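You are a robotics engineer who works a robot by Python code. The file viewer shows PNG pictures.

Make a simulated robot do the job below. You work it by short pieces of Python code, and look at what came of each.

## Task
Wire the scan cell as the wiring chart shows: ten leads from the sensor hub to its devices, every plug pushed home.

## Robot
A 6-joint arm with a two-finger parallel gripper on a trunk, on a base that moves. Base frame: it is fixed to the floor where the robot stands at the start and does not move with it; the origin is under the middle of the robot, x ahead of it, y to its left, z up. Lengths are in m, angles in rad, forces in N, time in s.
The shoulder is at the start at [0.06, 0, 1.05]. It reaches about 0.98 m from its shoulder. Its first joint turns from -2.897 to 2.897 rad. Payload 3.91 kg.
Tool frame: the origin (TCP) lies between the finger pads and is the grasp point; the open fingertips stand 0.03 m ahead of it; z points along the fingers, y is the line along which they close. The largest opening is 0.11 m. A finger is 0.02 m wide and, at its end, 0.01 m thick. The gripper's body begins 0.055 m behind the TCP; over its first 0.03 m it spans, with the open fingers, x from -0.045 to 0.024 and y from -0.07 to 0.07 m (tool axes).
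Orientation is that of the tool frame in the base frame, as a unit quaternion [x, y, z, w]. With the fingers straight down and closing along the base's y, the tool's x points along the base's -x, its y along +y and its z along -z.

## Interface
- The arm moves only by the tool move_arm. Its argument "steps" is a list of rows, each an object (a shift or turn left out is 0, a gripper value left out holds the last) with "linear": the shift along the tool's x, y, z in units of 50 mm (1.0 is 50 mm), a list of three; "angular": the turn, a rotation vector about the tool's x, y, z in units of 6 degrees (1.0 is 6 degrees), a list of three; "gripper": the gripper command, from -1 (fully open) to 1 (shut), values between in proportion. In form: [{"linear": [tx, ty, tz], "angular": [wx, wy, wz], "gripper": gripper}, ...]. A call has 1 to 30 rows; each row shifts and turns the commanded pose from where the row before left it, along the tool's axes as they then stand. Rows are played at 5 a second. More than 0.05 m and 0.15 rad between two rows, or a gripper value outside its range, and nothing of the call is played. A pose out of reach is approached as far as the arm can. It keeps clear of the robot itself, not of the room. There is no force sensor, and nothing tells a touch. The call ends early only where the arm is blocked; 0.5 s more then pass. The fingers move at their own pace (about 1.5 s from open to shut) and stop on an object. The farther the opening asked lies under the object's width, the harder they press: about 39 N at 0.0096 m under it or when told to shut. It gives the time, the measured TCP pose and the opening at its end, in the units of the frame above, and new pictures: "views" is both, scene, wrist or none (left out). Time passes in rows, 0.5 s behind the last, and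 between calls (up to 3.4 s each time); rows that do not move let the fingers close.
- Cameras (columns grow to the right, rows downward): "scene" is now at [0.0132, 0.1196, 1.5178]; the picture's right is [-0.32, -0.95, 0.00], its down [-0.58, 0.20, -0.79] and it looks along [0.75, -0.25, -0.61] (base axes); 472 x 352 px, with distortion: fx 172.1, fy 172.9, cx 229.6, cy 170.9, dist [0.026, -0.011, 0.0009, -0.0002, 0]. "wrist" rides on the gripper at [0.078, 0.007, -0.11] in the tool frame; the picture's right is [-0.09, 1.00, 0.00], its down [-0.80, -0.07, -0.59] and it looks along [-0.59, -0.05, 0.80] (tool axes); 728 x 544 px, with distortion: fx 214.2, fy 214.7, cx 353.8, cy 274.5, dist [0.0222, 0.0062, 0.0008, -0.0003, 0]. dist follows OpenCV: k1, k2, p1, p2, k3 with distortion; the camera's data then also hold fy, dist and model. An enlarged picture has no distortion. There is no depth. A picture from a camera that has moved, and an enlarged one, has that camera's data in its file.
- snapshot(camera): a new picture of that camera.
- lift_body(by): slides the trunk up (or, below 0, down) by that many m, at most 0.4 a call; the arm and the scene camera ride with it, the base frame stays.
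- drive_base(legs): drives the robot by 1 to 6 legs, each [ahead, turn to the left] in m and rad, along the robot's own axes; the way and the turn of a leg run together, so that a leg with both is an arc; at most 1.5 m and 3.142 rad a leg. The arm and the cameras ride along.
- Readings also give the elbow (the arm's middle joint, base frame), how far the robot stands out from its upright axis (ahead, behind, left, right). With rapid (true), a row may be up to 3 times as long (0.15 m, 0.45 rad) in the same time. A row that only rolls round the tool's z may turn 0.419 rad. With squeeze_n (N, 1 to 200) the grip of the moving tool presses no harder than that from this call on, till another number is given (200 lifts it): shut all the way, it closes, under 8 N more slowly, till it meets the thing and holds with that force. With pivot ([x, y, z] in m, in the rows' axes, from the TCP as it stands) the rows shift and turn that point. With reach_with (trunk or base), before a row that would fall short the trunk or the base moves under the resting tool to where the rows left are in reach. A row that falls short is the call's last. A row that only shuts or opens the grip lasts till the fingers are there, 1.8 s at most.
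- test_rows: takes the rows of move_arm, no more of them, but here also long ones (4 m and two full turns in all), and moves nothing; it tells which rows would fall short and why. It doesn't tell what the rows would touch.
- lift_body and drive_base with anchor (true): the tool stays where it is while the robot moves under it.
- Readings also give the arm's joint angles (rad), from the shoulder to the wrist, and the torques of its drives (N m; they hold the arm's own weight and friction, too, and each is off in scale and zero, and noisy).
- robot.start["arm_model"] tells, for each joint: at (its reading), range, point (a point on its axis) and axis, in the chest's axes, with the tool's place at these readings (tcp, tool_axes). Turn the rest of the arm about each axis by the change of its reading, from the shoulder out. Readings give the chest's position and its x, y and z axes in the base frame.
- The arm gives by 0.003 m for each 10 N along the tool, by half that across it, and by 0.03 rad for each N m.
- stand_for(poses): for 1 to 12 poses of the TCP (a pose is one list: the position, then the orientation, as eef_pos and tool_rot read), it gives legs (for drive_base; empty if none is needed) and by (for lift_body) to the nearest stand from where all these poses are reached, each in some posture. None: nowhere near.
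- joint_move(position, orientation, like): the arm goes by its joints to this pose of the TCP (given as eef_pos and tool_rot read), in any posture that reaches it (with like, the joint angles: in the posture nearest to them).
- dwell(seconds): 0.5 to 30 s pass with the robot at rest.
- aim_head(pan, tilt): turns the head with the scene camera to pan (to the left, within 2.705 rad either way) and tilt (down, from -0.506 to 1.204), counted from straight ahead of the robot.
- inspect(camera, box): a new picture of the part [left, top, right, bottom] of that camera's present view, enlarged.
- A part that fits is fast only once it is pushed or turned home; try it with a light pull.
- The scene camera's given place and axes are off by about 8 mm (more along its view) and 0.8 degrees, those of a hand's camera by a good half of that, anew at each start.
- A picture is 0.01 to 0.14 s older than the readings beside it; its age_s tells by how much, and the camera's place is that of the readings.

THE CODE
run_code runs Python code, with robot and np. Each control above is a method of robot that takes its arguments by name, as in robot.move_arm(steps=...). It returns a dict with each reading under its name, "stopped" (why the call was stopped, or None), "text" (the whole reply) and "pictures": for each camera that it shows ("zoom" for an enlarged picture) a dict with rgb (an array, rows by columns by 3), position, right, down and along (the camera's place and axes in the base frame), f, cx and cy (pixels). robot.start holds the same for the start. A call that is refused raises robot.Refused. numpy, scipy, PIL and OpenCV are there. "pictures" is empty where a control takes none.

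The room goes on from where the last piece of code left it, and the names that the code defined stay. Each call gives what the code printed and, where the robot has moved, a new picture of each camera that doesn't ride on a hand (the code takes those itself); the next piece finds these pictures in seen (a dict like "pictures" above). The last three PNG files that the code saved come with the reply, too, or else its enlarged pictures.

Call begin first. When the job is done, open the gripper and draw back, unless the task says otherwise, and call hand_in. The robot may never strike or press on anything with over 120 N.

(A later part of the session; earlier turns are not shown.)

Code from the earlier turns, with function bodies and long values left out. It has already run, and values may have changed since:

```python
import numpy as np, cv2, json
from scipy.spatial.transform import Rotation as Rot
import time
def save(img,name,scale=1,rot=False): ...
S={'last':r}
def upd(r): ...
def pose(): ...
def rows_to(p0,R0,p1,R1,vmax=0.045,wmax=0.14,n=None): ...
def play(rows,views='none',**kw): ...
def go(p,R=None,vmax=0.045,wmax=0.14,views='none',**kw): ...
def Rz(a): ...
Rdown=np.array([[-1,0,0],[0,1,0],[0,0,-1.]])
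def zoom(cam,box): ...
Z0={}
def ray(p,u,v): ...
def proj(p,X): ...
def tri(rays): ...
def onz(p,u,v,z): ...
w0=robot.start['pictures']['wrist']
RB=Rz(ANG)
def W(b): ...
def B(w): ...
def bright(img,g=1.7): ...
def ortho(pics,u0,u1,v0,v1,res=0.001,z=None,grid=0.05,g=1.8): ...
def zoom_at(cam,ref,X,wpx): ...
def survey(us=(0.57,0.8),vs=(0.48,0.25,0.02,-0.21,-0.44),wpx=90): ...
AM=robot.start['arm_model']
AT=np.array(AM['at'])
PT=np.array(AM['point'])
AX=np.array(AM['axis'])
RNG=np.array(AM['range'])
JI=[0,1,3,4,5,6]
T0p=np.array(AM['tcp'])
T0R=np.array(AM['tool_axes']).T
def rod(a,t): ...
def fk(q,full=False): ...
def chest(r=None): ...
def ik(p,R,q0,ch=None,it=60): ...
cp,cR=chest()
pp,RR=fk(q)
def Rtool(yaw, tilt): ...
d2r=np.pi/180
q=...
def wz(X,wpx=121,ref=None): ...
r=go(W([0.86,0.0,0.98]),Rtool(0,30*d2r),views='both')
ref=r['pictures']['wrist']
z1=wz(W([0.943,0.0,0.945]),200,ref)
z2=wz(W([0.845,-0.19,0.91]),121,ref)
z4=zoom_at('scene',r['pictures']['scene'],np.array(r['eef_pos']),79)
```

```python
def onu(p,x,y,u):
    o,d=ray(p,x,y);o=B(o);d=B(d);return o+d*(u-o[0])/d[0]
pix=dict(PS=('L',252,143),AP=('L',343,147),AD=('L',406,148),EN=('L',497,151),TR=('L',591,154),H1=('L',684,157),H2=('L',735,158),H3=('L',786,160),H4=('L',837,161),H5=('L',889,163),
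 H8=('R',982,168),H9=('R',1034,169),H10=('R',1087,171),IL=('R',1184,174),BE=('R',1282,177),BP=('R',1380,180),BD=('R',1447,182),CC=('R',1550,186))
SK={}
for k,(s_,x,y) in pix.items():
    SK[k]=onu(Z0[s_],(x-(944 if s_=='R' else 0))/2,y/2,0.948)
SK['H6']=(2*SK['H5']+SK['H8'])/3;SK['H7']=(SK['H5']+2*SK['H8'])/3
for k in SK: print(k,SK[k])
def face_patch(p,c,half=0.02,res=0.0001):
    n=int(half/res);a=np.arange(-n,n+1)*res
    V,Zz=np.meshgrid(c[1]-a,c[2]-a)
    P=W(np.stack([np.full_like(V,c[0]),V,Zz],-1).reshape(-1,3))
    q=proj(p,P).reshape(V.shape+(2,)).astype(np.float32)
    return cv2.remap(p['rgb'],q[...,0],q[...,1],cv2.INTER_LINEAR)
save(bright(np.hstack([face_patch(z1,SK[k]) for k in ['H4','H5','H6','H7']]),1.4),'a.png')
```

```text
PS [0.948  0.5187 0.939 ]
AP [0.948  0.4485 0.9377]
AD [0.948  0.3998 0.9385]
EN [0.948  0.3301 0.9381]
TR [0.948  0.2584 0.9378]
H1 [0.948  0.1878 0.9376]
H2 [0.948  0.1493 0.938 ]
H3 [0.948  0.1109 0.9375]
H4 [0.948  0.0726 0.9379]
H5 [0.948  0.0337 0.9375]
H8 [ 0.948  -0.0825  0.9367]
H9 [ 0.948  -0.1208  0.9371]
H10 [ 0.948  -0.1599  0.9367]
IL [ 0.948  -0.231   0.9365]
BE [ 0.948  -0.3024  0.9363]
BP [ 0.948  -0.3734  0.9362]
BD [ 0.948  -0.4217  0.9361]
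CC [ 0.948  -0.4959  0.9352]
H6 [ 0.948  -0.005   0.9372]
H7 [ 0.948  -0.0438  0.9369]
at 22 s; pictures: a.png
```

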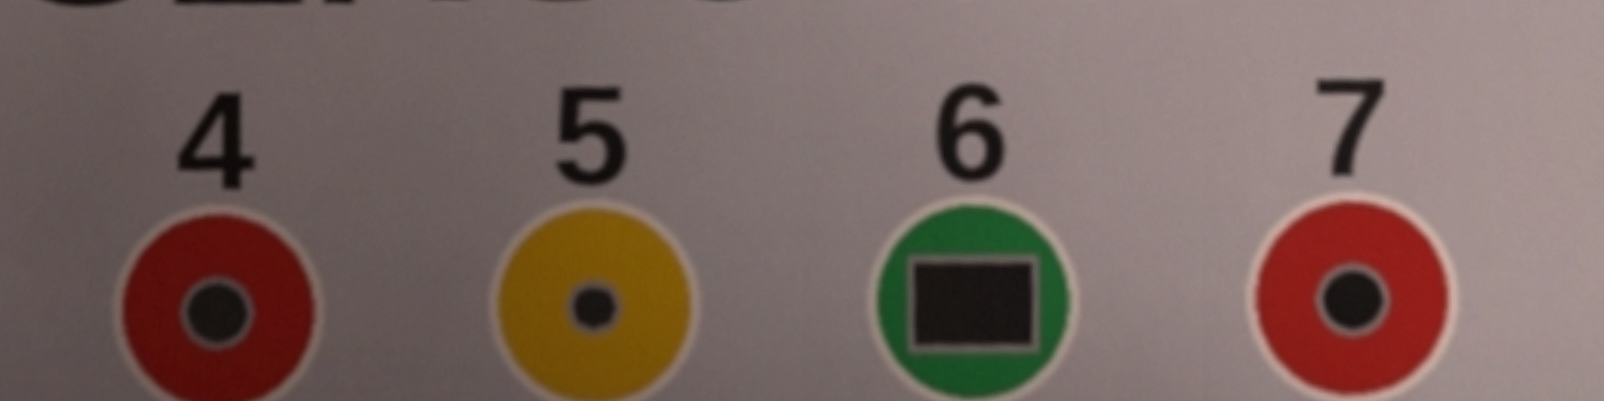

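```python
COL={k:c for c,ks in dict(r=['PS','AP','BP','H2','H4','H7'],g=['AD','BD','CC','H1','H6','H9'],y=['EN','TR','IL','BE','H3','H5','H8','H10']).items() for k in ks}
def colmask(img,c):
    f=img.astype(float)+1;R_,G_,B_=f[...,0],f[...,1],f[...,2]
    if c=='r': return (R_>2.3*G_)&(R_>2.3*B_)&(B_<1.5*G_+6)
    if c=='g': return (G_>1.4*R_)&(G_>1.3*B_)
    if c=='y': return (R_>2.2*B_)&(G_>1.7*B_)&(G_>0.5*R_)&(G_<0.95*R_)
def find_socket(p,k,c=None,half=0.028,res=0.0001):
    c=SK[k] if c is None else c
    im=face_patch(p,c,half,res);n=int(half/res)
    g=cv2.GaussianBlur(im,(0,0),1.5);cm=colmask(g,COL[k])
    if cm.sum()<3000: return None
    V=g.max(2).astype(float)
    ref=np.median(V[cm])
    dark=((V<0.68*ref if COL[k]!='g' else V<0.9*ref)&~cm&(V>0)).astype(np.uint8)
    dark=cv2.morphologyEx(dark,cv2.MORPH_OPEN,np.ones((7,7),np.uint8))
    N,lab,st,cen=cv2.connectedComponentsWithStats(dark)
    lo,hi={'y':(700,2200),'r':(1800,4200),'g':(7500,12500)}[COL[k]]
    best=None;a=np.linspace(0,2*np.pi,48,endpoint=False)
    for i in range(1,N):
        if not lo<st[i,4]<hi: continue
        x,y=cen[i];xs=(x+88*np.cos(a)).astype(int);ys=(y+88*np.sin(a)).astype(int)
        ok=(xs>=0)&(ys>=0)&(xs<=2*n)&(ys<=2*n)
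        fr=cm[ys[ok],xs[ok]].sum()/48
        if fr>0.75:
            d=np.hypot(x-n,y-n)
            if best is None or d<best[0]: best=(d,x,y)
    if best is None: return None
    X=np.array([c[0],c[1]-(best[1]-n)*res,c[2]-(best[2]-n)*res])
    return proj(p,W(X))
print([find_socket(z1,k) for k in ['H4','H5','H6','H7']])
def camR(p): 
    M=np.array([p['right'],p['down'],p['along']]).T;U_,_,Vt=np.linalg.svd(M);return U_@Vt
OBS=[];VIEWS=[]
def gather(nz=3,wpx=200):
    r=upd(robot.snapshot(camera='wrist'));ref=r['pictures']['wrist'];vi=len(VIEWS)
    VIEWS.append(dict(pos=np.array(ref['position']),R=camR(ref),eef=np.array(r.get('eef_pos',[0,0,0])),q=r.get('tool_rot')))
    Xs={k:W(SK[k]+[0,0,-0.008]) for k in SK}
    cand=[k for k in sorted(SK,key=lambda k:SK[k][1]) if (Xs[k]-ref['position'])@ref['along']>0.05 and 30<proj(ref,Xs[k])[0]<698 and 30<proj(ref,Xs[k])[1]<510 and np.linalg.norm(Xs[k]-ref['position'])<0.45]
    got=[]
    while cand:
        c0=proj(ref,Xs[cand[0]]);grp=[k for k in cand if abs(proj(ref,Xs[k])[0]-c0[0])<wpx*0.7]
        cand=[k for k in cand if k not in grp]
        z=zoom_at('wrist',ref,np.mean([Xs[k] for k in grp],0),wpx)
        for k in grp:
            uv=find_socket(z,k,SK[k]+[0,0,-0.008])
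            if uv is not None:
                OBS.append((vi,k,(uv[0]-z['cx'])/z['f'],(uv[1]-z['cy'])/z['f']));got.append(k)
    return got
print(robot.snapshot(camera='wrist').keys())
```

```text
[array([597.436 , 205.6731]), array([475.4029, 214.8219]), array([355.4581, 223.8099]), array([236.8714, 232.7935])]
dict_keys(['stopped', 'text', 'taken', 'pictures'])
at 22 s; pictures: none, as the robot has not moved
```

```python
def gather(wpx=200):
    ref=robot.snapshot(camera='wrist')['pictures']['wrist'];vi=len(VIEWS);r=S['last']
    VIEWS.append(dict(pos=np.array(ref['position']),R=camR(ref),eef=np.array(r['eef_pos']),q=r['tool_rot'],cmd=(CMD['p'].copy(),CMD['R'].copy()),j=r['joint angles']))
    Xs={k:W(SK[k]+[0,0,-0.008]) for k in SK}
    cand=[k for k in sorted(SK,key=lambda k:SK[k][1]) if (Xs[k]-ref['position'])@ref['along']>0.05 and 30<proj(ref,Xs[k])[0]<698 and 30<proj(ref,Xs[k])[1]<510 and np.linalg.norm(Xs[k]-ref['position'])<0.42]
    got=[]
    while cand:
        c0=proj(ref,Xs[cand[0]]);grp=[k for k in cand if abs(proj(ref,Xs[k])[0]-c0[0])<wpx*0.7]
        cand=[k for k in cand if k not in grp]
        z=zoom_at('wrist',ref,np.mean([Xs[k] for k in grp],0),wpx)
        for k in grp:
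            uv=find_socket(z,k,SK[k]+[0,0,-0.008])
            if uv is not None:
                OBS.append((vi,k,(uv[0]-z['cx'])/z['f'],(uv[1]-z['cy'])/z['f']));got.append(k)
    return got
CMD={};CMD['p'],CMD['R']=pose()
def goc(p,R=None,vmax=0.045,wmax=0.14,views='none',n=None,**kw):
    p=np.array(p,float);R=CMD['R'] if R is None else R
    r=play(rows_to(CMD['p'],CMD['R'],p,R,vmax,wmax,n),views,**kw)
    CMD['p'],CMD['R']=p,R
    return r
def err():
    p,R=pose();return B(p-CMD['p'])*1000,B(Rot.from_matrix(R@CMD['R'].T).as_rotvec())*1000
t=time.time()
for b,yaw,tilt in [([0.86,0,0.99],0,30),([0.80,0.05,1.02],0,30),([0.8,0.1,1.03],25,30),([0.8,-0.05,1.03],-25,30),([0.84,-0.05,1.0],0,40),([0.80,0.0,1.02],0,20)]:
    r=goc(W(b),Rtool(yaw*d2r,tilt*d2r))
    print(err(),gather(),round(time.time()-t))
```

```text
(array([ 0.3484, -0.1648, -0.2   ]), array([0.2015, 2.9332, 1.8031])) ['BE', 'IL', 'H10', 'H8', 'H7', 'H6', 'H5', 'H4', 'H1', 'TR'] 10
(array([ 4.2114, -0.2472, -1.6   ]), array([0.3991, 1.0105, 1.8556])) ['H10', 'H7', 'H6', 'H5', 'H4', 'H3', 'H2', 'TR', 'EN'] 18
(array([ 2.5208, -3.3085, -0.1   ]), array([0.8545, 0.209 , 5.5359])) ['H9', 'H8', 'H7', 'H6', 'H4', 'H3', 'H2', 'H1', 'TR', 'EN'] 26
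(array([ 0.6829, -3.6302,  0.2   ]), array([ 3.1863, -1.457 , -0.5749])) ['IL', 'H9', 'H8', 'H7', 'H5', 'H4', 'H3', 'H2', 'H1'] 35
(array([ 1.3924, -2.9284, -1.4   ]), array([ 7.0846, -3.1491,  4.8484])) ['BP', 'BE', 'IL', 'H9', 'H8', 'H7', 'H6', 'H5', 'H3', 'H2', 'H1'] 44
(array([ 2.7263, -2.5446,  0.3   ]), array([ 4.0242, -4.2915,  0.1042])) ['H9', 'H8', 'H7', 'H6', 'H5', 'H4', 'H3', 'TR'] 52
at 29 s; pictures: scene, 073_zoom.png, 074_zoom.png, 075_zoom.png
```

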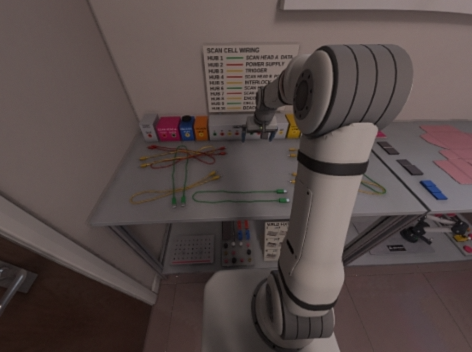

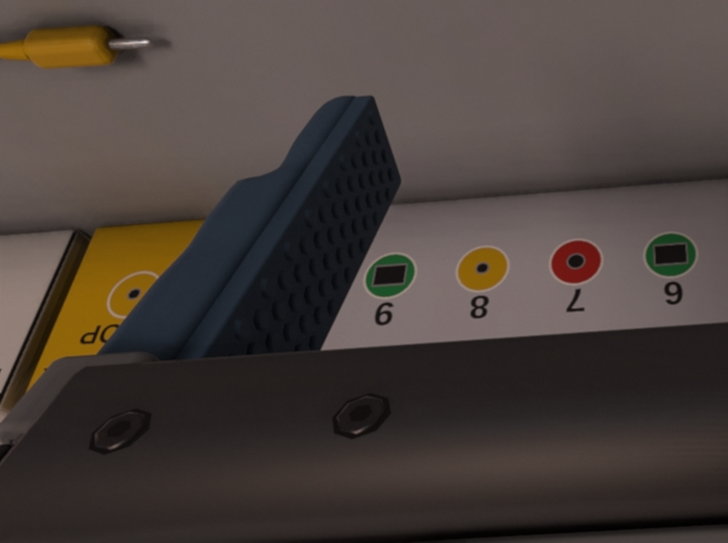

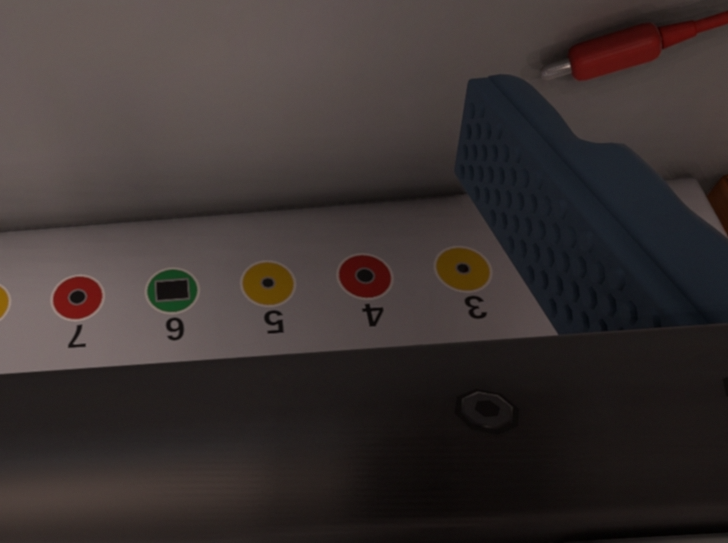

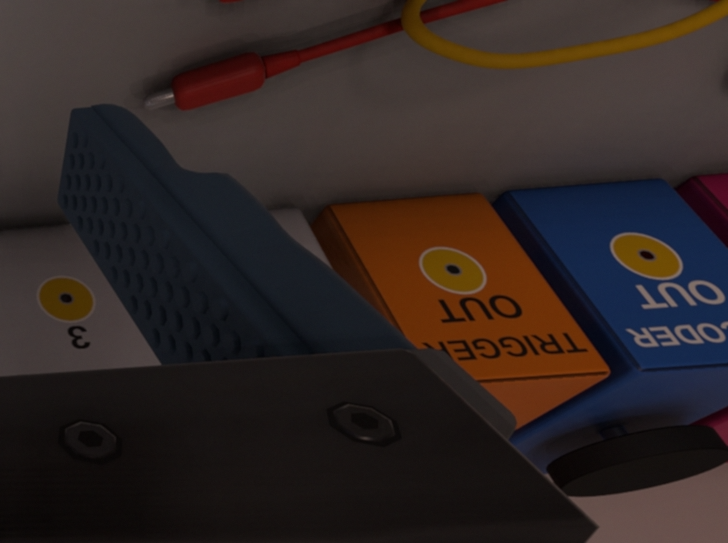

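```python
def tiny(): save(np.zeros((8,8,3),np.uint8),'t.png')
for b,yaw,tilt,roll in [([0.84,0.2,1.0],0,30,0),([0.84,0.35,1.0],0,30,0),([0.83,0.47,1.0],0,30,0),([0.78,0.42,1.05],25,25,0),([0.78,0.3,1.04],-20,30,20),([0.82,0.1,1.02],0,35,-25),([0.84,-0.2,1.0],0,30,0),([0.84,-0.35,1.0],0,30,0),([0.84,-0.48,1.0],0,30,0),([0.78,-0.4,1.05],-25,25,0),([0.78,-0.3,1.04],20,30,-20),([0.82,-0.1,1.02],0,35,25)]:
    r=goc(W(b),Rtool(yaw*d2r,tilt*d2r)@Rz(roll*d2r))
    if r['stopped']: break
    print(err(),gather(),r['chest position'][2])
tiny()
```

```text
(array([ 2.5721, -3.1583,  1.4   ]), array([ 5.7228, -2.8477, -1.0503])) ['H6', 'H3', 'H1', 'TR', 'AD'] 0.9914
(array([ 2.3046, -4.5   ,  3.1   ]), array([ 5.1503, -2.3835,  1.069 ])) ['TR', 'EN', 'AD', 'PS'] 0.9914
(array([ 3.1664, -3.4251,  1.7   ]), array([ 5.1503, -2.3835,  1.069 ])) ['AD', 'PS'] 0.9914
(array([ 2.2969, -3.0189,  0.8   ]), array([ 7.8312, -3.9381,  0.018 ])) ['H2', 'H1', 'TR', 'AD', 'PS'] 0.9914
(array([ 1.7143, -4.9915,  2.4   ]), array([ 3.8244, -0.3267, -2.792 ])) ['EN', 'AD', 'PS'] 0.9914
(array([ 2.1379, -1.3746, -2.    ]), array([ 6.0286, -1.4749,  1.8446])) ['H10', 'H9', 'H8', 'H7', 'H6', 'H5', 'H4', 'H3', 'H2', 'H1', 'TR'] 0.9914
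(array([-0.4174, -4.3678, -1.3   ]), array([7.5731, 1.7487, 5.8384])) ['BD', 'BP', 'IL', 'H10', 'H9', 'H6', 'H5', 'H3'] 0.9914
(array([ 4.9141,  1.6017, -4.1   ]), array([7.5731, 1.7487, 5.8384])) ['BD', 'BP', 'BE', 'H10', 'H9'] 0.9914
(array([ 5.8796, -5.6763, -2.2   ]), array([7.5731, 1.7487, 5.8384])) ['CC', 'BD'] 0.9915
(array([ 4.2521, -4.9309, -5.6   ]), array([0.232 , 0.9773, 1.6724])) ['BD', 'BP', 'BE', 'IL', 'H10'] 0.9914
(array([ 3.3903, -4.5035, -2.2   ]), array([ 5.4726, -5.2808,  1.7389])) ['CC', 'BD', 'BP', 'BE', 'IL'] 0.9914
(array([ 2.5392, -3.73  , -0.1   ]), array([ 7.1827, -1.6667, -1.2303])) ['IL', 'H9', 'H8', 'H7', 'H6', 'H5', 'H4', 'H3', 'H2', 'H1'] 0.9914
at 47 s; pictures: scene, t.png
```

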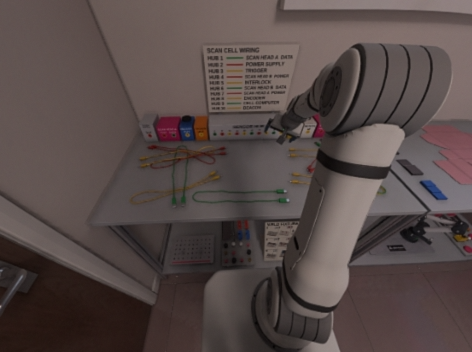

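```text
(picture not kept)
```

```python
from scipy.optimize import least_squares
keys=sorted(SK,key=lambda k:-SK[k][1]);ki={k:i for i,k in enumerate(keys)}
ov=np.array([o[0] for o in OBS]);ok_=np.array([ki[o[1]] for o in OBS]);oxy=np.array([o[2:] for o in OBS])
VP=np.array([v['pos'] for v in VIEWS]);VR=np.array([v['R'] for v in VIEWS]);NV=len(VIEWS)
def resid(x,pv):
    dp=x[:3];dR=Rot.from_rotvec(x[3:6]).as_matrix();X=W(x[6:66].reshape(20,3))
    P=VP+VR@dp;R=VR@dR;extra=[]
    if pv:
        e=x[66:].reshape(NV,6);P=P+e[:,:3];R=Rot.from_rotvec(e[:,3:]).as_matrix()@R
        extra=np.r_[e[:,:3].ravel()/pv[0],e[:,3:].ravel()/pv[1]]
    c=np.einsum('nji,nj->ni',R[ov],X[ok_]-P[ov])
    return np.r_[((c[:,:2]/c[:,2:]-oxy)/0.0005).ravel(),extra]
x0=np.r_[np.zeros(6),np.array([SK[k] for k in keys]).ravel()]
s1=least_squares(resid,x0,args=(None,),loss='soft_l1',x_scale=0.001)
print('no pose noise: rms',np.sqrt(np.mean(resid(s1.x,None)**2)),np.median(np.abs(resid(s1.x,None))),s1.x[:6])
s2=least_squares(resid,np.r_[s1.x,np.zeros(NV*6)],args=((0.0007,0.002),),loss='soft_l1',x_scale=0.001)
rr=resid(s2.x,(0.0007,0.002))[:2*len(OBS)]
print('pose noise: rms',np.sqrt(np.mean(rr**2)),s2.x[:6]);print(s2.x[66:].reshape(NV,6).std(0))
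for k in keys: print(k,s1.x[6:66].reshape(20,3)[ki[k]],s2.x[6:66].reshape(20,3)[ki[k]],(ok_==ki[k]).sum())
for v in VIEWS:
    Rt=Rot.from_quat(v['q']).as_matrix()
    print(Rt.T@(v['pos']-v['eef']),Rot.from_matrix(Rt.T@v['R']).as_rotvec(), v['cmd'][1].T@(v['pos']-v['cmd'][0]),Rot.from_matrix(v['cmd'][1].T@v['R']).as_rotvec())
tiny()
```

```text
no pose noise: rms 4.906747183653638 1.8581069297334136 [-0.0028  0.0061  0.0058 -0.0008 -0.      0.0043]
pose noise: rms 0.19434895422344733 [-0.0024  0.0071  0.0045 -0.0012 -0.0014  0.0046]
[0.0004 0.0005 0.0005 0.0012 0.0006 0.0007]
PS [0.9831 0.5384 0.919 ] [0.9795 0.5378 0.9221] 4
AP [0.8246 0.368  0.9262] [0.8223 0.3308 0.9401] 0
AD [0.9782 0.4123 0.9214] [0.9774 0.4124 0.9228] 5
EN [0.9758 0.3392 0.9215] [0.9768 0.3396 0.9229] 4
TR [0.9769 0.266  0.9212] [0.9767 0.2658 0.9227] 8
H1 [0.9769 0.1931 0.9212] [0.9764 0.1929 0.9225] 8
H2 [0.9768 0.1531 0.9211] [0.9763 0.153  0.9224] 7
H3 [0.9767 0.1132 0.9208] [0.976  0.1129 0.9224] 9
H4 [0.9766 0.0732 0.9206] [0.9757 0.0729 0.9224] 7
H5 [0.974  0.0327 0.9219] [0.9755 0.0329 0.9223] 8
H6 [ 0.9767 -0.0069  0.92  ] [ 0.9753 -0.0071  0.9223] 9
H7 [ 0.977  -0.0472  0.9197] [ 0.9751 -0.0471  0.9223] 8
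H8 [ 0.9773 -0.0875  0.9194] [ 0.9749 -0.0871  0.9222] 7
H9 [ 0.9763 -0.1275  0.92  ] [ 0.9746 -0.1271  0.9222] 8
H10 [ 0.9749 -0.1667  0.921 ] [ 0.9744 -0.1671  0.9222] 6
IL [ 0.9748 -0.2395  0.9207] [ 0.974  -0.2401  0.9221] 7
BE [ 0.9749 -0.3137  0.9203] [ 0.9736 -0.3142  0.9221] 5
BP [ 0.9746 -0.3867  0.9204] [ 0.9735 -0.3872  0.9217] 5
BD [ 0.9757 -0.4374  0.9198] [ 0.9732 -0.4373  0.9217] 5
CC [ 0.9782 -0.5139  0.9174] [ 0.9736 -0.5128  0.9212] 2
[ 0.078   0.0081 -0.1094] [-0.4822 -0.5262  1.5967] [ 0.0774  0.0077 -0.1093] [-0.4809 -0.5227  1.5962]
[ 0.0781  0.0079 -0.1118] [-0.4786 -0.5256  1.5975] [ 0.0752  0.0074 -0.1084] [-0.479  -0.5234  1.5968]
[ 0.0777  0.0078 -0.1085] [-0.4814 -0.526   1.5977] [ 0.0771  0.003  -0.108 ] [-0.485  -0.522   1.5947]
[ 0.0776  0.0076 -0.1097] [-0.4841 -0.5256  1.5962] [ 0.0756  0.0045 -0.1088] [-0.4857 -0.5242  1.5993]
[ 0.0759  0.0069 -0.1093] [-0.4784 -0.5266  1.5989] [ 0.076   0.0031 -0.1072] [-0.4872 -0.5226  1.602 ]
[ 0.0772  0.0073 -0.1096] [-0.4801 -0.5244  1.5978] [ 0.075   0.0044 -0.1087] [-0.4862 -0.525   1.5996]
[ 0.0773  0.0078 -0.1087] [-0.4812 -0.527   1.5975] [ 0.0747  0.0045 -0.1085] [-0.4861 -0.5269  1.6021]
[ 0.078   0.0096 -0.1076] [-0.4792 -0.5268  1.5989] [ 0.0747  0.0047 -0.109 ] [-0.4846 -0.5252  1.6017]
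[ 0.0772  0.0066 -0.1099] [-0.4787 -0.5267  1.6002] [ 0.0738  0.0028 -0.1096] [-0.4841 -0.5251  1.603 ]
[ 0.0783  0.007  -0.1098] [-0.4822 -0.5239  1.5942] [ 0.078   0.0029 -0.1097] [-0.4911 -0.526   1.5969]
[ 0.0779  0.0073 -0.1098] [-0.4831 -0.53    1.5966] [ 0.0724  0.0051 -0.1104] [-0.482  -0.5291  1.6014]
[ 0.0757  0.0062 -0.1101] [-0.4823 -0.5261  1.5971] [ 0.0762  0.0043 -0.107 ] [-0.4887 -0.5259  1.5999]
[ 0.0769  0.0098 -0.1103] [-0.4809 -0.5249  1.5963] [ 0.0777  0.0043 -0.1097] [-0.4869 -0.5158  1.5985]
[ 0.0754  0.0061 -0.1095] [-0.4785 -0.5271  1.5956] [ 0.073   0.0066 -0.1037] [-0.4844 -0.518   1.5978]
[ 0.0781  0.0059 -0.1101] [-0.4803 -0.5253  1.5945] [ 0.074  -0.0009 -0.1054] [-0.4862 -0.5163  1.5967]
[ 0.0778  0.0077 -0.1112] [-0.4829 -0.5264  1.5985] [ 0.0747  0.0049 -0.1037] [-0.4828 -0.5248  1.5973]
[ 0.0758  0.0064 -0.109 ] [-0.483  -0.5254  1.5978] [ 0.0782  0.0011 -0.1057] [-0.4902 -0.5304  1.597 ]
[ 0.0787  0.007  -0.1099] [-0.4836 -0.5252  1.5974] [ 0.0752  0.0043 -0.1085] [-0.4861 -0.5221  1.6042]
at 47 s; pictures: t.png
```

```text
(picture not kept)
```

```python
Xw={k:W(s2.x[6:66].reshape(20,3)[ki[k]]) for k in keys}
ANG=-0.2106;RB=Rz(ANG)
for k in keys: SK[k]=B(Xw[k])
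UF=np.median([SK[k][0] for k in keys]);ZS=0.9223
SK['AP'][1]=SK['AD'][1]+0.05
for k in keys: SK[k][0]=UF;SK[k][2]=ZS
print(UF,{k:round(SK[k][1],4) for k in keys})
CAL={'dp':s2.x[:3].copy(),'dR':Rot.from_rotvec(s2.x[3:6]).as_matrix()}
def fixw(p):
    p=dict(p);R=camR(p);p['R0']=R;p['pos0']=np.array(p['position'])
    p['position']=p['pos0']+R@CAL['dp'];R=R@CAL['dR']
    p['right'],p['down'],p['along']=R.T;return p
# nominal mount (tool frame)
MR0=Rdown.T@camR(robot.start['pictures']['wrist'])
MP0=np.mean([Rot.from_quat(v['q']).as_matrix().T@(v['pos']-v['eef']) for v in VIEWS],0);print(MP0)
def intool(p):
    p=dict(p);p['position']=MP0+MR0@CAL['dp'];p['right'],p['down'],p['along']=(MR0@CAL['dR']).T;return p
print('cam in tool',MP0+MR0@CAL['dp'])
ZT=0.880
r=goc(W([0.80,0,1.0]),Rtool(0,0))
ref=robot.snapshot(camera='wrist')['pictures']['wrist'];reft=intool(ref)
def mark(img,pts,col=(0,255,255),rad=3):
    img=np.ascontiguousarray(img)
    for q in np.atleast_2d(pts):
        if np.all(np.abs(q)<1e5): cv2.circle(img,(int(round(q[0]*8)),int(round(q[1]*8))),rad*8,col,1,cv2.LINE_AA,3)
    return img
ims=[];FZ=[]
for sy in (1,-1):
    z=zoom_at('wrist',reft,[0,sy*0.055,0.02],121);FZ.append(z)
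    ims.append(mark(bright(z['rgb'],2.2),proj(intool(z),[[0.01,sy*0.055,0.03],[-0.01,sy*0.055,0.03],[0.01,sy*0.055,0.0],[-0.01,sy*0.055,0.0]])))
save(np.hstack(ims),'a.png')
print(r['finger_gap'])
```

```text
0.9753450297587757 {'PS': np.float64(0.5433), 'AP': np.float64(0.4679), 'AD': np.float64(0.4179), 'EN': np.float64(0.3451), 'TR': np.float64(0.2713), 'H1': np.float64(0.1984), 'H2': np.float64(0.1584), 'H3': np.float64(0.1184), 'H4': np.float64(0.0784), 'H5': np.float64(0.0384), 'H6': np.float64(-0.0016), 'H7': np.float64(-0.0416), 'H8': np.float64(-0.0817), 'H9': np.float64(-0.1216), 'H10': np.float64(-0.1616), 'IL': np.float64(-0.2347), 'BE': np.float64(-0.3087), 'BP': np.float64(-0.3818), 'BD': np.float64(-0.4318), 'CC': np.float64(-0.5073)}
[ 0.0773  0.0074 -0.1097]
cam in tool [ 0.0692  0.0043 -0.1103]
0.1101
at 48 s; pictures: scene, a.png
```

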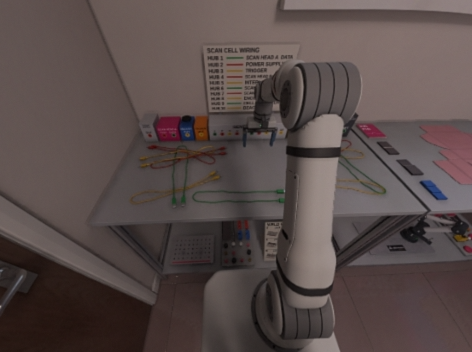

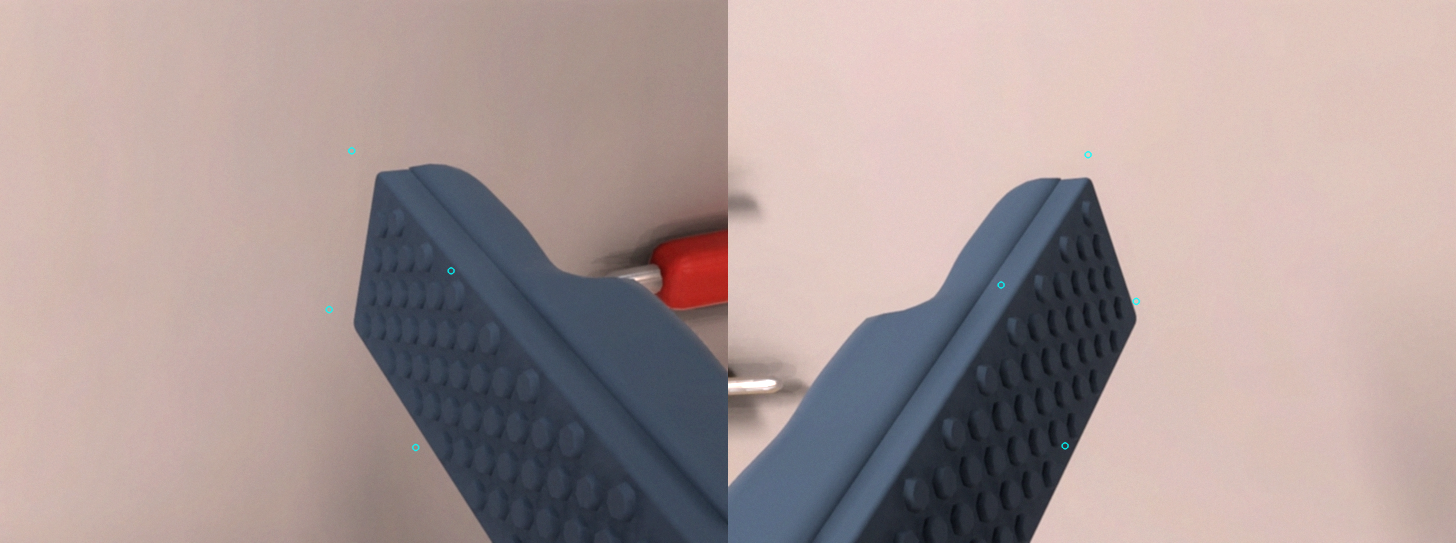

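```python
def find_socket(p,k,c=None,half=0.02,res=0.0001):
    c=SK[k] if c is None else c
    im=face_patch(p,c,half,res);n=int(half/res)
    g=cv2.GaussianBlur(im,(0,0),1.5);cm=colmask(g,COL[k])
    if k in('AP','BP'):
        f=g.astype(float)+1;cm=(f[...,0]>1.8*f[...,1])&(f[...,0]>1.8*f[...,2])
    if cm.sum()<3000: return None
    V=g.max(2).astype(float)
    ref=np.median(V[cm])
    dark=((V<0.68*ref if COL[k]!='g' else V<0.9*ref)&~cm&(V>0)).astype(np.uint8)
    dark=cv2.morphologyEx(dark,cv2.MORPH_OPEN,np.ones((7,7),np.uint8))
    N,lab,st,cen=cv2.connectedComponentsWithStats(dark)
    lo,hi={'y':(700,2400),'r':(1800,4800),'g':(8500,13500)}[COL[k]]
    best=None;a=np.linspace(0,2*np.pi,48,endpoint=False)
    for i in range(1,N):
        if not lo<st[i,4]<hi: continue
        x,y=cen[i];xs=(x+93*np.cos(a)).astype(int);ys=(y+93*np.sin(a)).astype(int)
        ok=(xs>=0)&(ys>=0)&(xs<=2*n)&(ys<=2*n)
        fr=cm[ys[ok],xs[ok]].sum()/48
        if fr>0.75:
            d=np.hypot(x-n,y-n)
            if best is None or d<best[0]: best=(d,x,y)
    if best is None: return None
    X=np.array([c[0],c[1]-(best[1]-n)*res,c[2]-(best[2]-n)*res])
    return proj(p,W(X))
def gather(wpx=200):
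    raw=robot.snapshot(camera='wrist')['pictures']['wrist'];ref=fixw(raw);vi=len(VIEWS);r=S['last']
    VIEWS.append(dict(pos=np.array(raw['position']),R=camR(raw),eef=np.array(r['eef_pos']),q=r['tool_rot'],cmd=(CMD['p'].copy(),CMD['R'].copy()),j=r['joint angles']))
    Xs={k:W(SK[k]) for k in SK}
    cand=[k for k in sorted(SK,key=lambda k:SK[k][1]) if (Xs[k]-ref['position'])@ref['along']>0.05 and 30<proj(ref,Xs[k])[0]<698 and 30<proj(ref,Xs[k])[1]<510 and np.linalg.norm(Xs[k]-ref['position'])<0.4]
    got=[]
    while cand:
        c0=proj(ref,Xs[cand[0]]);grp=[k for k in cand if np.linalg.norm(proj(ref,Xs[k])-c0)<wpx*0.6]
        cand=[k for k in cand if k not in grp]
        z=fixw(zoom_at('wrist',ref,np.mean([Xs[k] for k in grp],0),wpx))
        for k in grp:
            uv=find_socket(z,k)
            if uv is not None:
                OBS.append((vi,k,(uv[0]-z['cx'])/z['f'],(uv[1]-z['cy'])/z['f']));got.append(k)
    return got
for b,yaw,tilt,roll in [([0.84,0.0,1.0],0,5,0),([0.84,0.0,1.0],60,5,0),([0.84,0.0,1.0],95,5,0),([0.84,0.0,1.0],120,0,0),([0.84,0.0,1.0],-60,5,0),([0.84,0.0,1.0],-95,5,0),([0.84,0.0,1.0],-120,0,0),([0.84,0.02,1.02],0,25,60),([0.84,0.02,1.02],0,25,-60),([0.86,-0.03,1.0],70,35,0),([0.86,0.03,1.0],-70,35,0),([0.84,0.3,1.0],0,20,0),([0.86,0.45,1.0],0,25,0),([0.86,0.5,0.99],0,25,0),([0.86,0.2,1.0],0,25,0)]:
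    r=goc(W(b),Rtool(yaw*d2r,tilt*d2r)@Rz(roll*d2r))
    if r['stopped']: break
    print(err(),gather())
tiny()
```

```text
(array([ 2.5851, -2.7205,  1.4   ]), array([2.2606, 7.0674, 4.1929])) ['TR']
(array([ 3.0389, -2.9302, -0.1   ]), array([0.533 , 0.048 , 2.0992])) ['H10', 'H9', 'H8', 'H7', 'H5']
(array([ 0.6151, -3.5507, -0.7   ]), array([ 0.2259,  2.666 , -1.2124])) ['H8', 'H7', 'H6', 'H5']
(array([ 3.1367, -2.9093,  0.2   ]), array([1.6243, 3.6539, 3.5858])) ['H7', 'H6', 'H5', 'H4', 'H3', 'H2']
(array([ 2.815 , -3.7962,  1.1   ]), array([ 4.1704, -3.3373,  4.2496])) ['H7', 'H5', 'H4', 'H3']
(array([ 2.5216, -3.8589, -0.3   ]), array([ 2.8311, -0.126 , -1.9487])) ['H7', 'H6', 'H5']
(array([ 3.6951, -3.608 , -0.3   ]), array([ 3.9719, -2.059 ,  2.0857])) ['H10', 'H8', 'H7', 'H6']
(array([ 3.3206, -4.1566, -0.5   ]), array([ 1.1687, -1.414 ,  3.025 ])) ['H8', 'H7', 'H6', 'H5', 'H4', 'H3', 'H2']
(array([ 2.3083, -3.2481,  0.8   ]), array([ 3.16  , -4.5142,  4.2955])) ['H10', 'H9', 'H8', 'H7', 'H6', 'H5', 'H4', 'H3']
(array([ 2.6368, -1.4638,  1.    ]), array([ 6.233 , -1.4631, -3.8226])) ['H9', 'H8', 'H7', 'H6', 'H5', 'H4', 'H3']
(array([ 3.0987, -2.8727, -0.4   ]), array([ 7.8434, -4.3088,  1.5219])) ['H10', 'H8', 'H7', 'H6', 'H5', 'H4']
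(array([ 1.91  , -0.5862, -2.1   ]), array([ 7.9548, -3.8662,  6.3953])) ['H5', 'H4', 'H1', 'TR', 'EN', 'PS']
(array([ 0.2891, -2.1648,  1.8   ]), array([ 1.7707, -1.2546, -0.3694])) ['H2', 'H1', 'TR', 'AD', 'AP']
(array([ 1.0192, -2.0039,  4.7   ]), array([ 1.7707, -1.2546, -0.3694])) ['TR', 'AD', 'AP', 'PS']
(array([ 0.102 , -3.8651,  2.8   ]), array([ 3.282 , -1.095 ,  2.0024])) ['H8', 'H7', 'H6', 'H3', 'H2', 'H1', 'TR', 'AD']
at 79 s; pictures: scene, t.png
```

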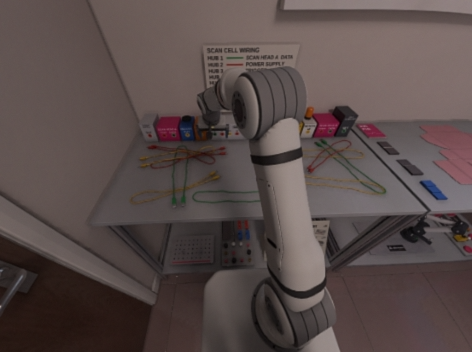

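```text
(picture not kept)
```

```python
ov=np.array([o[0] for o in OBS]);ok_=np.array([ki[o[1]] for o in OBS]);oxy=np.array([o[2:] for o in OBS])
VP=np.array([v['pos'] for v in VIEWS]);VR=np.array([v['R'] for v in VIEWS]);NV=len(VIEWS)
MP0=np.mean([Rot.from_quat(v['q']).as_matrix().T@(v['pos']-v['eef']) for v in VIEWS],0);print(MP0)
x0=np.r_[s2.x[:6],np.array([SK[k] for k in keys]).ravel(),np.zeros(NV*6)]
s3=least_squares(resid,x0,args=((0.0008,0.002),),loss='soft_l1',x_scale=0.001)
rr=resid(s3.x,(0.0008,0.002))[:2*len(OBS)]
print('rms',np.sqrt(np.mean(rr**2)),s3.x[:6]);e=s3.x[66:].reshape(NV,6);print(e.std(0))
cov=np.linalg.pinv(s3.jac.T@s3.jac);print('sd',np.sqrt(np.diag(cov))[:9])
for k in keys: print(k,s3.x[6:66].reshape(20,3)[ki[k]],(ok_==ki[k]).sum())
CAL={'dp':s3.x[:3].copy(),'dR':Rot.from_rotvec(s3.x[3:6]).as_matrix()}
print('cam in tool',MP0+MR0@CAL['dp'])
for z,pts in zip(FZ,[[(377,173),(354,327)],[(361,178),(409,322)]]):
    for uv in pts: print(onz(intool(z),*uv,0.03))
# true pose minus commanded, and minus eef reading
for v,ee in zip(VIEWS,e):
    Rc=Rot.from_rotvec(ee[3:]).as_matrix()@v['R'];Rt=Rc@MR0.T;pt=v['pos']+ee[:3]-Rt@MP0
    print((B(pt-v['cmd'][0])*1000).round(1),(B(Rot.from_matrix(Rt@v['cmd'][1].T).as_rotvec())*1000).round(1),(B(pt-v['eef'])*1000).round(1),(B(ee[:3])*1000).round(1))
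tiny()
```

```text
[ 0.0775  0.0074 -0.1094]
rms 0.18503320033281812 [-0.0032  0.0063  0.0049 -0.0009 -0.0024  0.0039]
[0.0005 0.0005 0.0006 0.001  0.0007 0.0008]
sd [0.0003 0.0008 0.0007 0.0009 0.0011 0.0009 0.0012 0.0008 0.0012]
PS [0.9756 0.5422 0.9211] 6
AP [0.9762 0.4669 0.9197] 2
AD [0.9752 0.4172 0.9213] 8
EN [0.9751 0.3442 0.9212] 5
TR [0.9751 0.2703 0.9212] 13
H1 [0.9752 0.1974 0.9212] 11
H2 [0.9751 0.1574 0.9212] 11
H3 [0.975  0.1174 0.9212] 15
H4 [0.975  0.0774 0.9212] 14
H5 [0.975  0.0374 0.9212] 18
H6 [ 0.975  -0.0025  0.9212] 18
H7 [ 0.975  -0.0425  0.9212] 19
H8 [ 0.975  -0.0825  0.9211] 15
H9 [ 0.9749 -0.1225  0.9211] 11
H10 [ 0.9749 -0.1625  0.9211] 10
IL [ 0.9749 -0.2355  0.9211] 7
BE [ 0.9749 -0.3095  0.9211] 5
BP [ 0.9752 -0.3826  0.9209] 5
BD [ 0.9751 -0.4326  0.9209] 5
CC [ 0.9757 -0.508   0.9205] 2
cam in tool [ 0.0699  0.0035 -0.1092]
[0.0083 0.0569 0.03  ]
[-0.0113  0.057   0.03  ]
[ 0.0083 -0.0562  0.03  ]
[-0.0117 -0.0562  0.03  ]
[ 0.5 -0.3 -0.7] [0.7 3.3 0.6] [ 0.2 -0.1 -0.5] [ 0.6 -0.6 -0.2]
[ 2.9  0.1 -0.3] [-0.1  4.  -0.1] [-1.3  0.3  1.3] [ 0.6  0.1 -0.1]
[ 2.1 -2.7 -1.1] [0.  1.9 5.3] [-0.4  0.6 -1. ] [-0.4  0.2  0.1]
[ 1.3 -3.5 -0.3] [ 3.4 -1.8 -0. ] [ 0.6  0.1 -0.5] [ 0.6 -0.2 -0.7]
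[ 2.1 -3.4  0.1] [ 7.7 -0.8  2.6] [ 0.7 -0.5  1.5] [-0.6  0.3  0.8]
[ 3.1 -2.1  0.1] [ 4.5 -1.2  0.1] [ 0.4  0.4 -0.2] [ 0.3  0.5 -0.2]
[ 2.2 -3.1  0.9] [ 6.1 -1.8 -1.7] [-0.4  0.1 -0.5] [-0.8 -0.3  0.1]
[ 1.7 -3.3  2.3] [ 5.8 -0.7 -2.4] [-0.7  1.2 -0.8] [-1.  -0.6  1.2]
[ 3.4 -4.1  1.3] [ 6.5  0.8 -2.2] [ 0.2 -0.7 -0.4] [ 0.4  0.4 -0.6]
[ 1.3 -3.2 -0.1] [ 8.6 -1.1  2.2] [-1.1 -0.2 -0.9] [-0.2  0.3 -0.7]
[ 1.1 -4.2  2.5] [ 3.6 -1.  -4.5] [-0.6  0.8  0.1] [-0.1  0.8 -0.2]
[ 2.9 -1.  -0.8] [6.3 0.4 2.8] [0.7 0.4 1.2] [-0.5  0.6 -0.4]
[-0.  -3.1 -1.1] [8.8 4.4 5.3] [0.4 1.2 0.2] [ 0.5 -1.2 -0.6]
[ 5.3  0.7 -3.7] [7.9 5.5 5.7] [ 0.4 -0.9  0.4] [-1.2  0.4 -0.3]
[ 5.2 -6.4 -1.5] [6.9 2.8 7.4] [-0.7 -0.8  0.7] [0.2 0.6 0.6]
[ 3.3 -4.5 -3.9] [0.2 0.2 0.7] [-1.   0.4  1.7] [-0.2 -0.2  0.1]
[ 4.4 -4.2 -1.9] [ 6.3 -2.7  1.8] [0.9 0.3 0.3] [-0.8 -0.1 -0.2]
[ 2.  -3.2 -0.2] [ 7.2 -2.8  0.5] [-0.6  0.5 -0.1] [0.6 0.2 0. ]
[ 1.6 -2.9  1. ] [0.3 8.8 4.2] [-1.  -0.2 -0.4] [-0.1 -0.2 -0.5]
[ 2.3 -2.6 -0.4] [-0.3 -0.4  0.5] [-0.8  0.3 -0.3] [-0.1 -0.4  0.6]
[ 1.5 -3.4 -1.2] [-0.9  1.7 -0.4] [ 0.9  0.2 -0.5] [ 0.3  0.  -0.1]
[ 3.  -2.9 -1. ] [1.1 1.6 2.7] [-0.1  0.  -1.2] [0.5 0.2 0.8]
[ 2.4 -2.2  1.1] [ 3.  -0.1  1.3] [-0.4  1.6  0. ] [-0.4 -0.4 -0. ]
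[ 1.7 -2.8 -0.6] [ 2.2 -2.8 -2.9] [-0.8  1.  -0.3] [ 0.5 -0.2 -0.1]
[ 2.7 -2.3 -0.5] [ 5.1 -0.2  2.1] [-1.   1.3 -0.2] [-0.5  0.2 -0.2]
[ 1.8 -3.2 -0.3] [ 3.2 -2.8  0.8] [-1.5  1.   0.2] [ 0.1 -0.1  1. ]
[ 2.4 -2.8 -0.5] [ 2.7 -2.5  2.5] [ 0.1  0.4 -1.3] [0.1 0.2 0.6]
[ 2.5 -1.9  1.2] [ 5.5  0.3 -0.9] [-0.1 -0.4  0.2] [ 0.5 -0.3  0.3]
[ 2.5 -3.8 -0.2] [ 8.9 -5.7  1.1] [-0.6 -0.9  0.2] [-0.4 -0.6  0.2]
[ 1.6 -0.1 -2.4] [ 6.1 -2.3  6.3] [-0.3  0.5 -0.3] [0.1 0.1 0.8]
[ 1.5 -2.2  2.4] [ 2.7 -0.3 -2.4] [ 1.2 -0.   0.6] [-0.1 -1.3  0. ]
[ 1.5 -2.8  3.4] [ 2.9 -0.6  0. ] [ 0.5 -0.8 -1.3] [ 0.2  0.2 -0. ]
[ 1.  -4.2  2.2] [ 4.4 -2.   0.4] [ 0.9 -0.3 -0.6] [ 0.8  0.6 -1.7]
at 79 s; pictures: t.png
```

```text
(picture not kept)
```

```python
TP=[];TR_=[]
for v,ee in zip(VIEWS,e):
    Rc=Rot.from_rotvec(ee[3:]).as_matrix()@v['R'];Rt=Rc@MR0.T;TP.append(v['pos']+ee[:3]-Rt@MP0);TR_.append(Rt)
TP=np.array(TP);CP=np.array([v['cmd'][0] for v in VIEWS]);c0=CP.mean(0)
def f_(x):
    R=Rot.from_rotvec(x[3:]).as_matrix()
    a=(TP-((CP-c0)@R.T+c0+x[:3]))/0.001
    b=np.array([Rot.from_matrix(Rt@(R@v['cmd'][1]).T).as_rotvec() for Rt,v in zip(TR_,VIEWS)])/0.003
    return np.r_[a.ravel(),b.ravel()]
sT=least_squares(f_,np.zeros(6),x_scale=0.001);print(sT.x)
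rr=f_(sT.x);print(B(rr[:3*NV].reshape(-1,3)).round(1).T);print((3*B(rr[3*NV:].reshape(-1,3))).round(1).T)
R_=Rot.from_rotvec(sT.x[3:]).as_matrix()
CMD['p']=R_@(CMD['p']-c0)+c0+sT.x[:3];CMD['R']=R_@CMD['R']
for k in keys: SK[k]=np.array([0.975,s3.x[6:66].reshape(20,3)[ki[k]][1],0.9212])
SK['AP'][1]=SK['AD'][1]+0.05;UF=0.975;ZS=0.9212
def wsnap(): return fixw(robot.snapshot(camera='wrist')['pictures']['wrist'])
def wzoom(X,wpx=121,ref=None):
    if ref is None:
        ref=dict(w0);Rc=CMD['R']@MR0@CAL['dR'];ref['position']=CMD['p']+CMD['R']@(MP0+MR0@CAL['dp']);ref['right'],ref['down'],ref['along']=Rc.T
    return fixw(zoom_at('wrist',ref,X,wpx))
# side + top views of the yellow plug pair at right and red at left
r=goc(W([0.86,-0.19,0.98]),Rtool(0,25*d2r))
PY=[wzoom(W([0.87,-0.2,0.886]),160)]
r=goc(W([0.86,-0.19,0.97]),Rtool(90*d2r,25*d2r))
PY.append(wzoom(W([0.85,-0.2,0.886]),160))
r=goc(W([0.92,-0.19,1.02]),Rtool(0,-25*d2r))
PY.append(wzoom(W([0.85,-0.2,0.886]),160))
save(bright(np.hstack([p['rgb'] for p in PY]),1.5),'a.png')
```

```text
[ 0.0016 -0.0032 -0.0001  0.0044 -0.0009  0.0016]
[[-1.8  0.7 -0.1 -1.1 -0.3  0.8  0.2 -0.1  1.8 -0.4 -0.7  0.7 -2.7  2.4  2.1  0.3  1.5 -0.5 -0.8 -0.1 -0.8  0.7  0.1 -0.6  0.3 -0.5  0.1  0.1  0.2 -0.3 -0.1
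   0.  -1. ]
 [ 2.3  2.9  0.2 -0.6 -0.7  0.8 -0.4 -0.6 -1.4 -0.2 -1.2  1.8 -0.4  3.5 -3.7 -1.5 -1.2 -0.4 -0.2  0.1 -0.7 -0.2  0.5 -0.1  0.4 -0.4 -0.   0.8 -1.1  2.6  0.5
  -0.1 -1.5]
 [-0.3 -0.2 -1.2  0.2  0.6  0.4  0.4  1.1 -0.5 -1.6  1.5 -0.9  0.1 -1.8  1.  -1.8 -0.3  0.5  1.4 -0.1 -0.9 -0.7  1.5 -0.2 -0.2 -0.  -0.2  1.6  0.  -3.4  0.7
   1.6  1.7]]
[[-3.7 -4.6 -4.5 -1.   3.2  0.   1.6  1.3  2.1  4.2 -0.9  1.9  4.4  3.4  2.5 -4.2  1.9  2.8 -4.2 -4.8 -5.4 -3.3 -1.5 -2.3  0.6 -1.2 -1.8  1.1  4.5  1.7 -1.8
  -1.6 -0.1]
 [ 3.3  4.   1.9 -1.8 -0.8 -1.2 -1.8 -0.7  0.8 -1.1 -1.   0.4  4.4  5.5  2.8  0.2 -2.7 -2.8  8.8 -0.4  1.7  1.6 -0.1 -2.8 -0.2 -2.8 -2.5  0.3 -5.7 -2.3 -0.3
  -0.6 -2. ]
 [-1.1 -1.8  3.7 -1.7  1.  -1.5 -3.4 -4.  -3.9  0.5 -6.1  1.2  3.7  4.1  5.8 -0.9  0.2 -1.1  2.6 -1.1 -2.   1.  -0.3 -4.6  0.4 -0.9  0.9 -2.6 -0.6  4.6 -4.1
  -1.6 -1.2]]
at 87 s; pictures: scene
```

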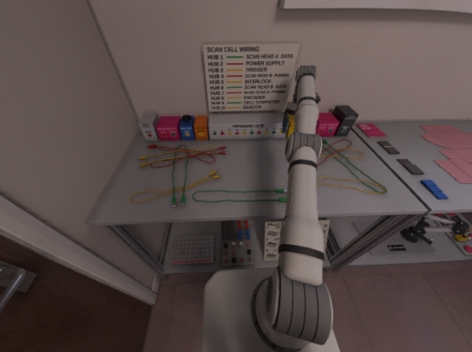

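View /workdir/runs/start0/a.png

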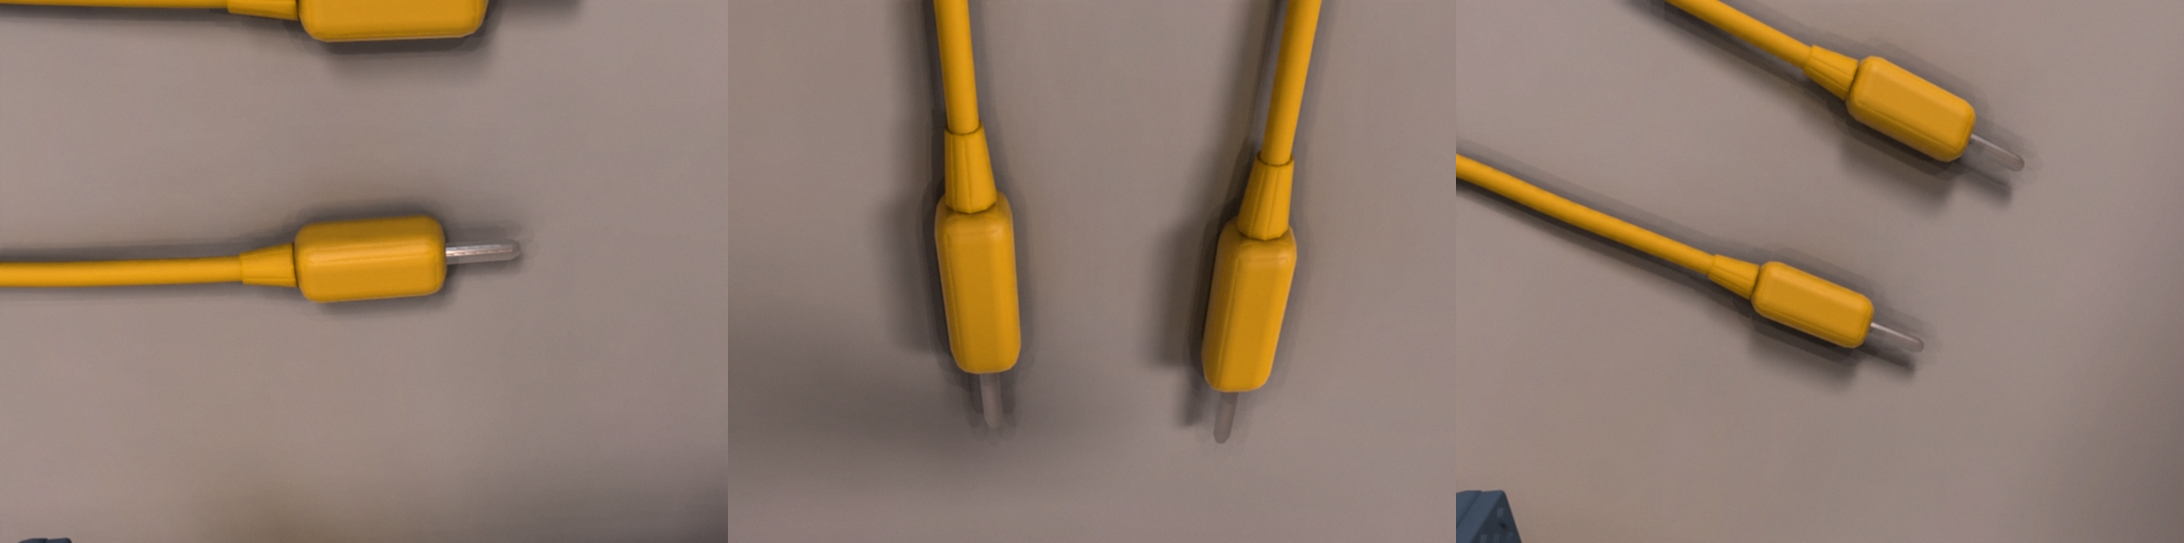

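```python
def chroma(img,c):
    f=cv2.GaussianBlur(img.astype(np.float32),(0,0),0.8);R_,G_,B_=f[...,0],f[...,1],f[...,2]
    if c=='y': v=np.minimum(R_-1.3*B_,(G_-1.1*B_)*1.6)
    elif c=='r': v=R_-1.25*np.maximum(G_,B_)-np.clip(G_-B_-4,0,None)*2.5
    else: v=G_-0.95*np.maximum(R_,B_*1.15)
    return np.clip(v,0,None)
def edges(p,c,step=4,mn=8):
    v=chroma(p['rgb'],c);mx=cv2.dilate(v,cv2.getStructuringElement(cv2.MORPH_ELLIPSE,(7,7)))
    q=v-np.maximum(0.5*mx,mn)
    k=3;qq=cv2.resize(q,None,fx=k,fy=k,interpolation=cv2.INTER_LINEAR)
    cs,_=cv2.findContours((qq>0).astype(np.uint8),cv2.RETR_LIST,cv2.CHAIN_APPROX_NONE)
    cs=[c_[::step*k//2,0] for c_ in cs if len(c_)>120]
    if not cs: return np.zeros((0,2))
    P=(np.vstack(cs)+0.5)/k-0.5;h,w=v.shape
    return P[(P[:,0]>2)&(P[:,1]>2)&(P[:,0]<w-3)&(P[:,1]<h-3)]
def rays(p,P):
    d=np.c_[(P[:,0]-p['cx'])/p['f'],(P[:,1]-p['cy'])/p['f'],np.ones(len(P))]@np.array([p['right'],p['down'],p['along']])
    return np.array(p['position']),d/np.linalg.norm(d,axis=1)[:,None]
_A=np.linspace(0,2*np.pi,120,endpoint=False)
def sd_parts(o,D,c,R,m):
    # plug frame: x toward the tip, z up; c = body centre
    o=R.T@(o-c);D=D@R
    e1=np.cross(D,[1,0,0]);e1/=np.linalg.norm(e1,axis=1)[:,None];e2=np.cross(D,e1)
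    N=e1[:,None]*np.cos(_A)[None,:,None]+e2[:,None]*np.sin(_A)[None,:,None]
    no=N@o;h=np.array([m['L'],m['W'],m['H']])/2-m['r']
    body=(no-np.abs(N)@h-m['r']).max(1)
    rho=np.hypot(N[...,1],N[...,2]);x0=-m['L']/2;x1=x0-m['sl']
    cone=(no-np.maximum(N[...,0]*x0+m['s0']*rho,N[...,0]*x1+m['s1']*rho)).max(1)
    return body,cone
def Rplug(yaw,pitch=0,roll=0): return RB@Rot.from_euler('ZYX',[yaw,-pitch,roll]).as_matrix()
def outline(p,c,R,m):
    S_=np.random.RandomState(0).randn(1500,3);S_/=np.linalg.norm(S_,axis=1)[:,None]
    h=np.array([m['L'],m['W'],m['H']])/2-m['r'];out=[np.sign(S_)*h+S_*m['r']]
    ci=np.c_[0*_A,np.cos(_A),np.sin(_A)]
    out.append(np.r_[ci*m['s0']+[-m['L']/2,0,0],ci*m['s1']+[-m['L']/2-m['sl'],0,0]])
    if 'pr' in m: out.append(np.r_[ci*m['pr']+[m['L']/2,0,0],S_*m['pr']+[m['L']/2+m['pl']-m['pr'],0,0]])
    else: out.append(np.array([[m['L']/2+a*m['pl'],b*m['pw']/2,c_*m['ph']/2] for a in(0,1) for b in(-1,1) for c_ in(-1,1)]))
    return [cv2.convexHull(proj(p,X@R.T+c).astype(np.float32))[:,0] for X in out]
def draw(img,p,c,R,m,col=(0,255,255)):
    img=np.ascontiguousarray(img)
    for h in outline(p,c,R,m): cv2.polylines(img,[(h*8).round().astype(np.int32)],True,col,1,cv2.LINE_AA,3)
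    return img
MOD={'y':dict(L=0.026,W=0.012,H=0.012,r=0.003,sl=0.01,s0=0.004,s1=0.0028,pr=0.00175,pl=0.014)}
def fit_multi(pics,col,c0,yaw0,m0,free=('L','W','H','r','sl','s0','s1')):
    E=[rays(p,edges(p,col)) for p in pics];n=len(pics)
    x=np.r_[c0,yaw0,0,0,[m0[k] for k in free],np.zeros(3*n)]
    def un(x):
        m=dict(m0);m.update(zip(free,x[6:6+len(free)]));return W(x[:3]),Rplug(*x[3:6]),m,x[6+len(free):].reshape(n,3)
    for gate in (0.006,0.003,0.0012,0.0005):
        c,R,m,dv=un(x);sel=[]
        for (o,D),d in zip(E,dv):
            b,cn=sd_parts(o+d,D,c,R,m);s=np.minimum(b,cn)
            sel.append(np.abs(s)<gate)
        def f(x):
            c,R,m,dv=un(x)
            return np.r_[np.concatenate([np.minimum(*sd_parts(o+d,D[s],c,R,m)) for (o,D),d,s in zip(E,dv,sel)])/0.0001,dv.ravel()/0.0003,[(m[k]-m0[k])/(0.0001 if gate>0.002 else 0.003) for k in free]]
        x=least_squares(f,x,loss='soft_l1',x_scale=np.r_[[1e-3]*3,[0.05]*3,[1e-3]*(len(x)-6)],max_nfev=25).x
    c,R,m,dv=un(x);print('c',x[:3],'ypr',np.degrees(x[3:6]),{k:round(m[k]*1000,2) for k in m},'dv',(dv*1000).round(1).tolist(),'med',np.median(np.abs(f(x))))
    return c,R,m,dv
X,e_=tri([ray(PY[0],370,259),ray(PY[1],1250-728,308),ray(PY[2],1812-1456,304)]);print(B(X),e_)
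c,R,m,dv=fit_multi(PY,'y',B(X),88*d2r,MOD['y'])
def crop(img,q,w=330,h=330):
    x=int(np.clip(q[0]-w/2,0,img.shape[1]-w));y=int(np.clip(q[1]-h/2,0,img.shape[0]-h));return img[y:y+h,x:x+w]
save(np.hstack([crop(draw(bright(p['rgb'],1.5),p,c-d,R,m),proj(p,c)) for p,d in zip(PY,dv)]),'a.png',1.8)
```

```text
[ 0.851  -0.2024  0.9115] [np.float64(0.005704015507766121), np.float64(0.02180787445410645), np.float64(0.02048877598106232)]
c [ 0.8466 -0.2022  0.9147] ypr [88.8332  2.2685 -2.7382] {'L': np.float64(23.83), 'W': np.float64(8.36), 'H': np.float64(11.45), 'r': np.float64(3.24), 'sl': np.float64(29.27), 's0': np.float64(1.7), 's1': np.float64(1.7), 'pr': 1.75, 'pl': 14.0} dv [[-1.5, -5.1, -2.5], [5.6, 3.7, 0.6], [0.0, 0.0, 0.0]] med 0.8758659137552555
at 87 s; pictures: a.png
```

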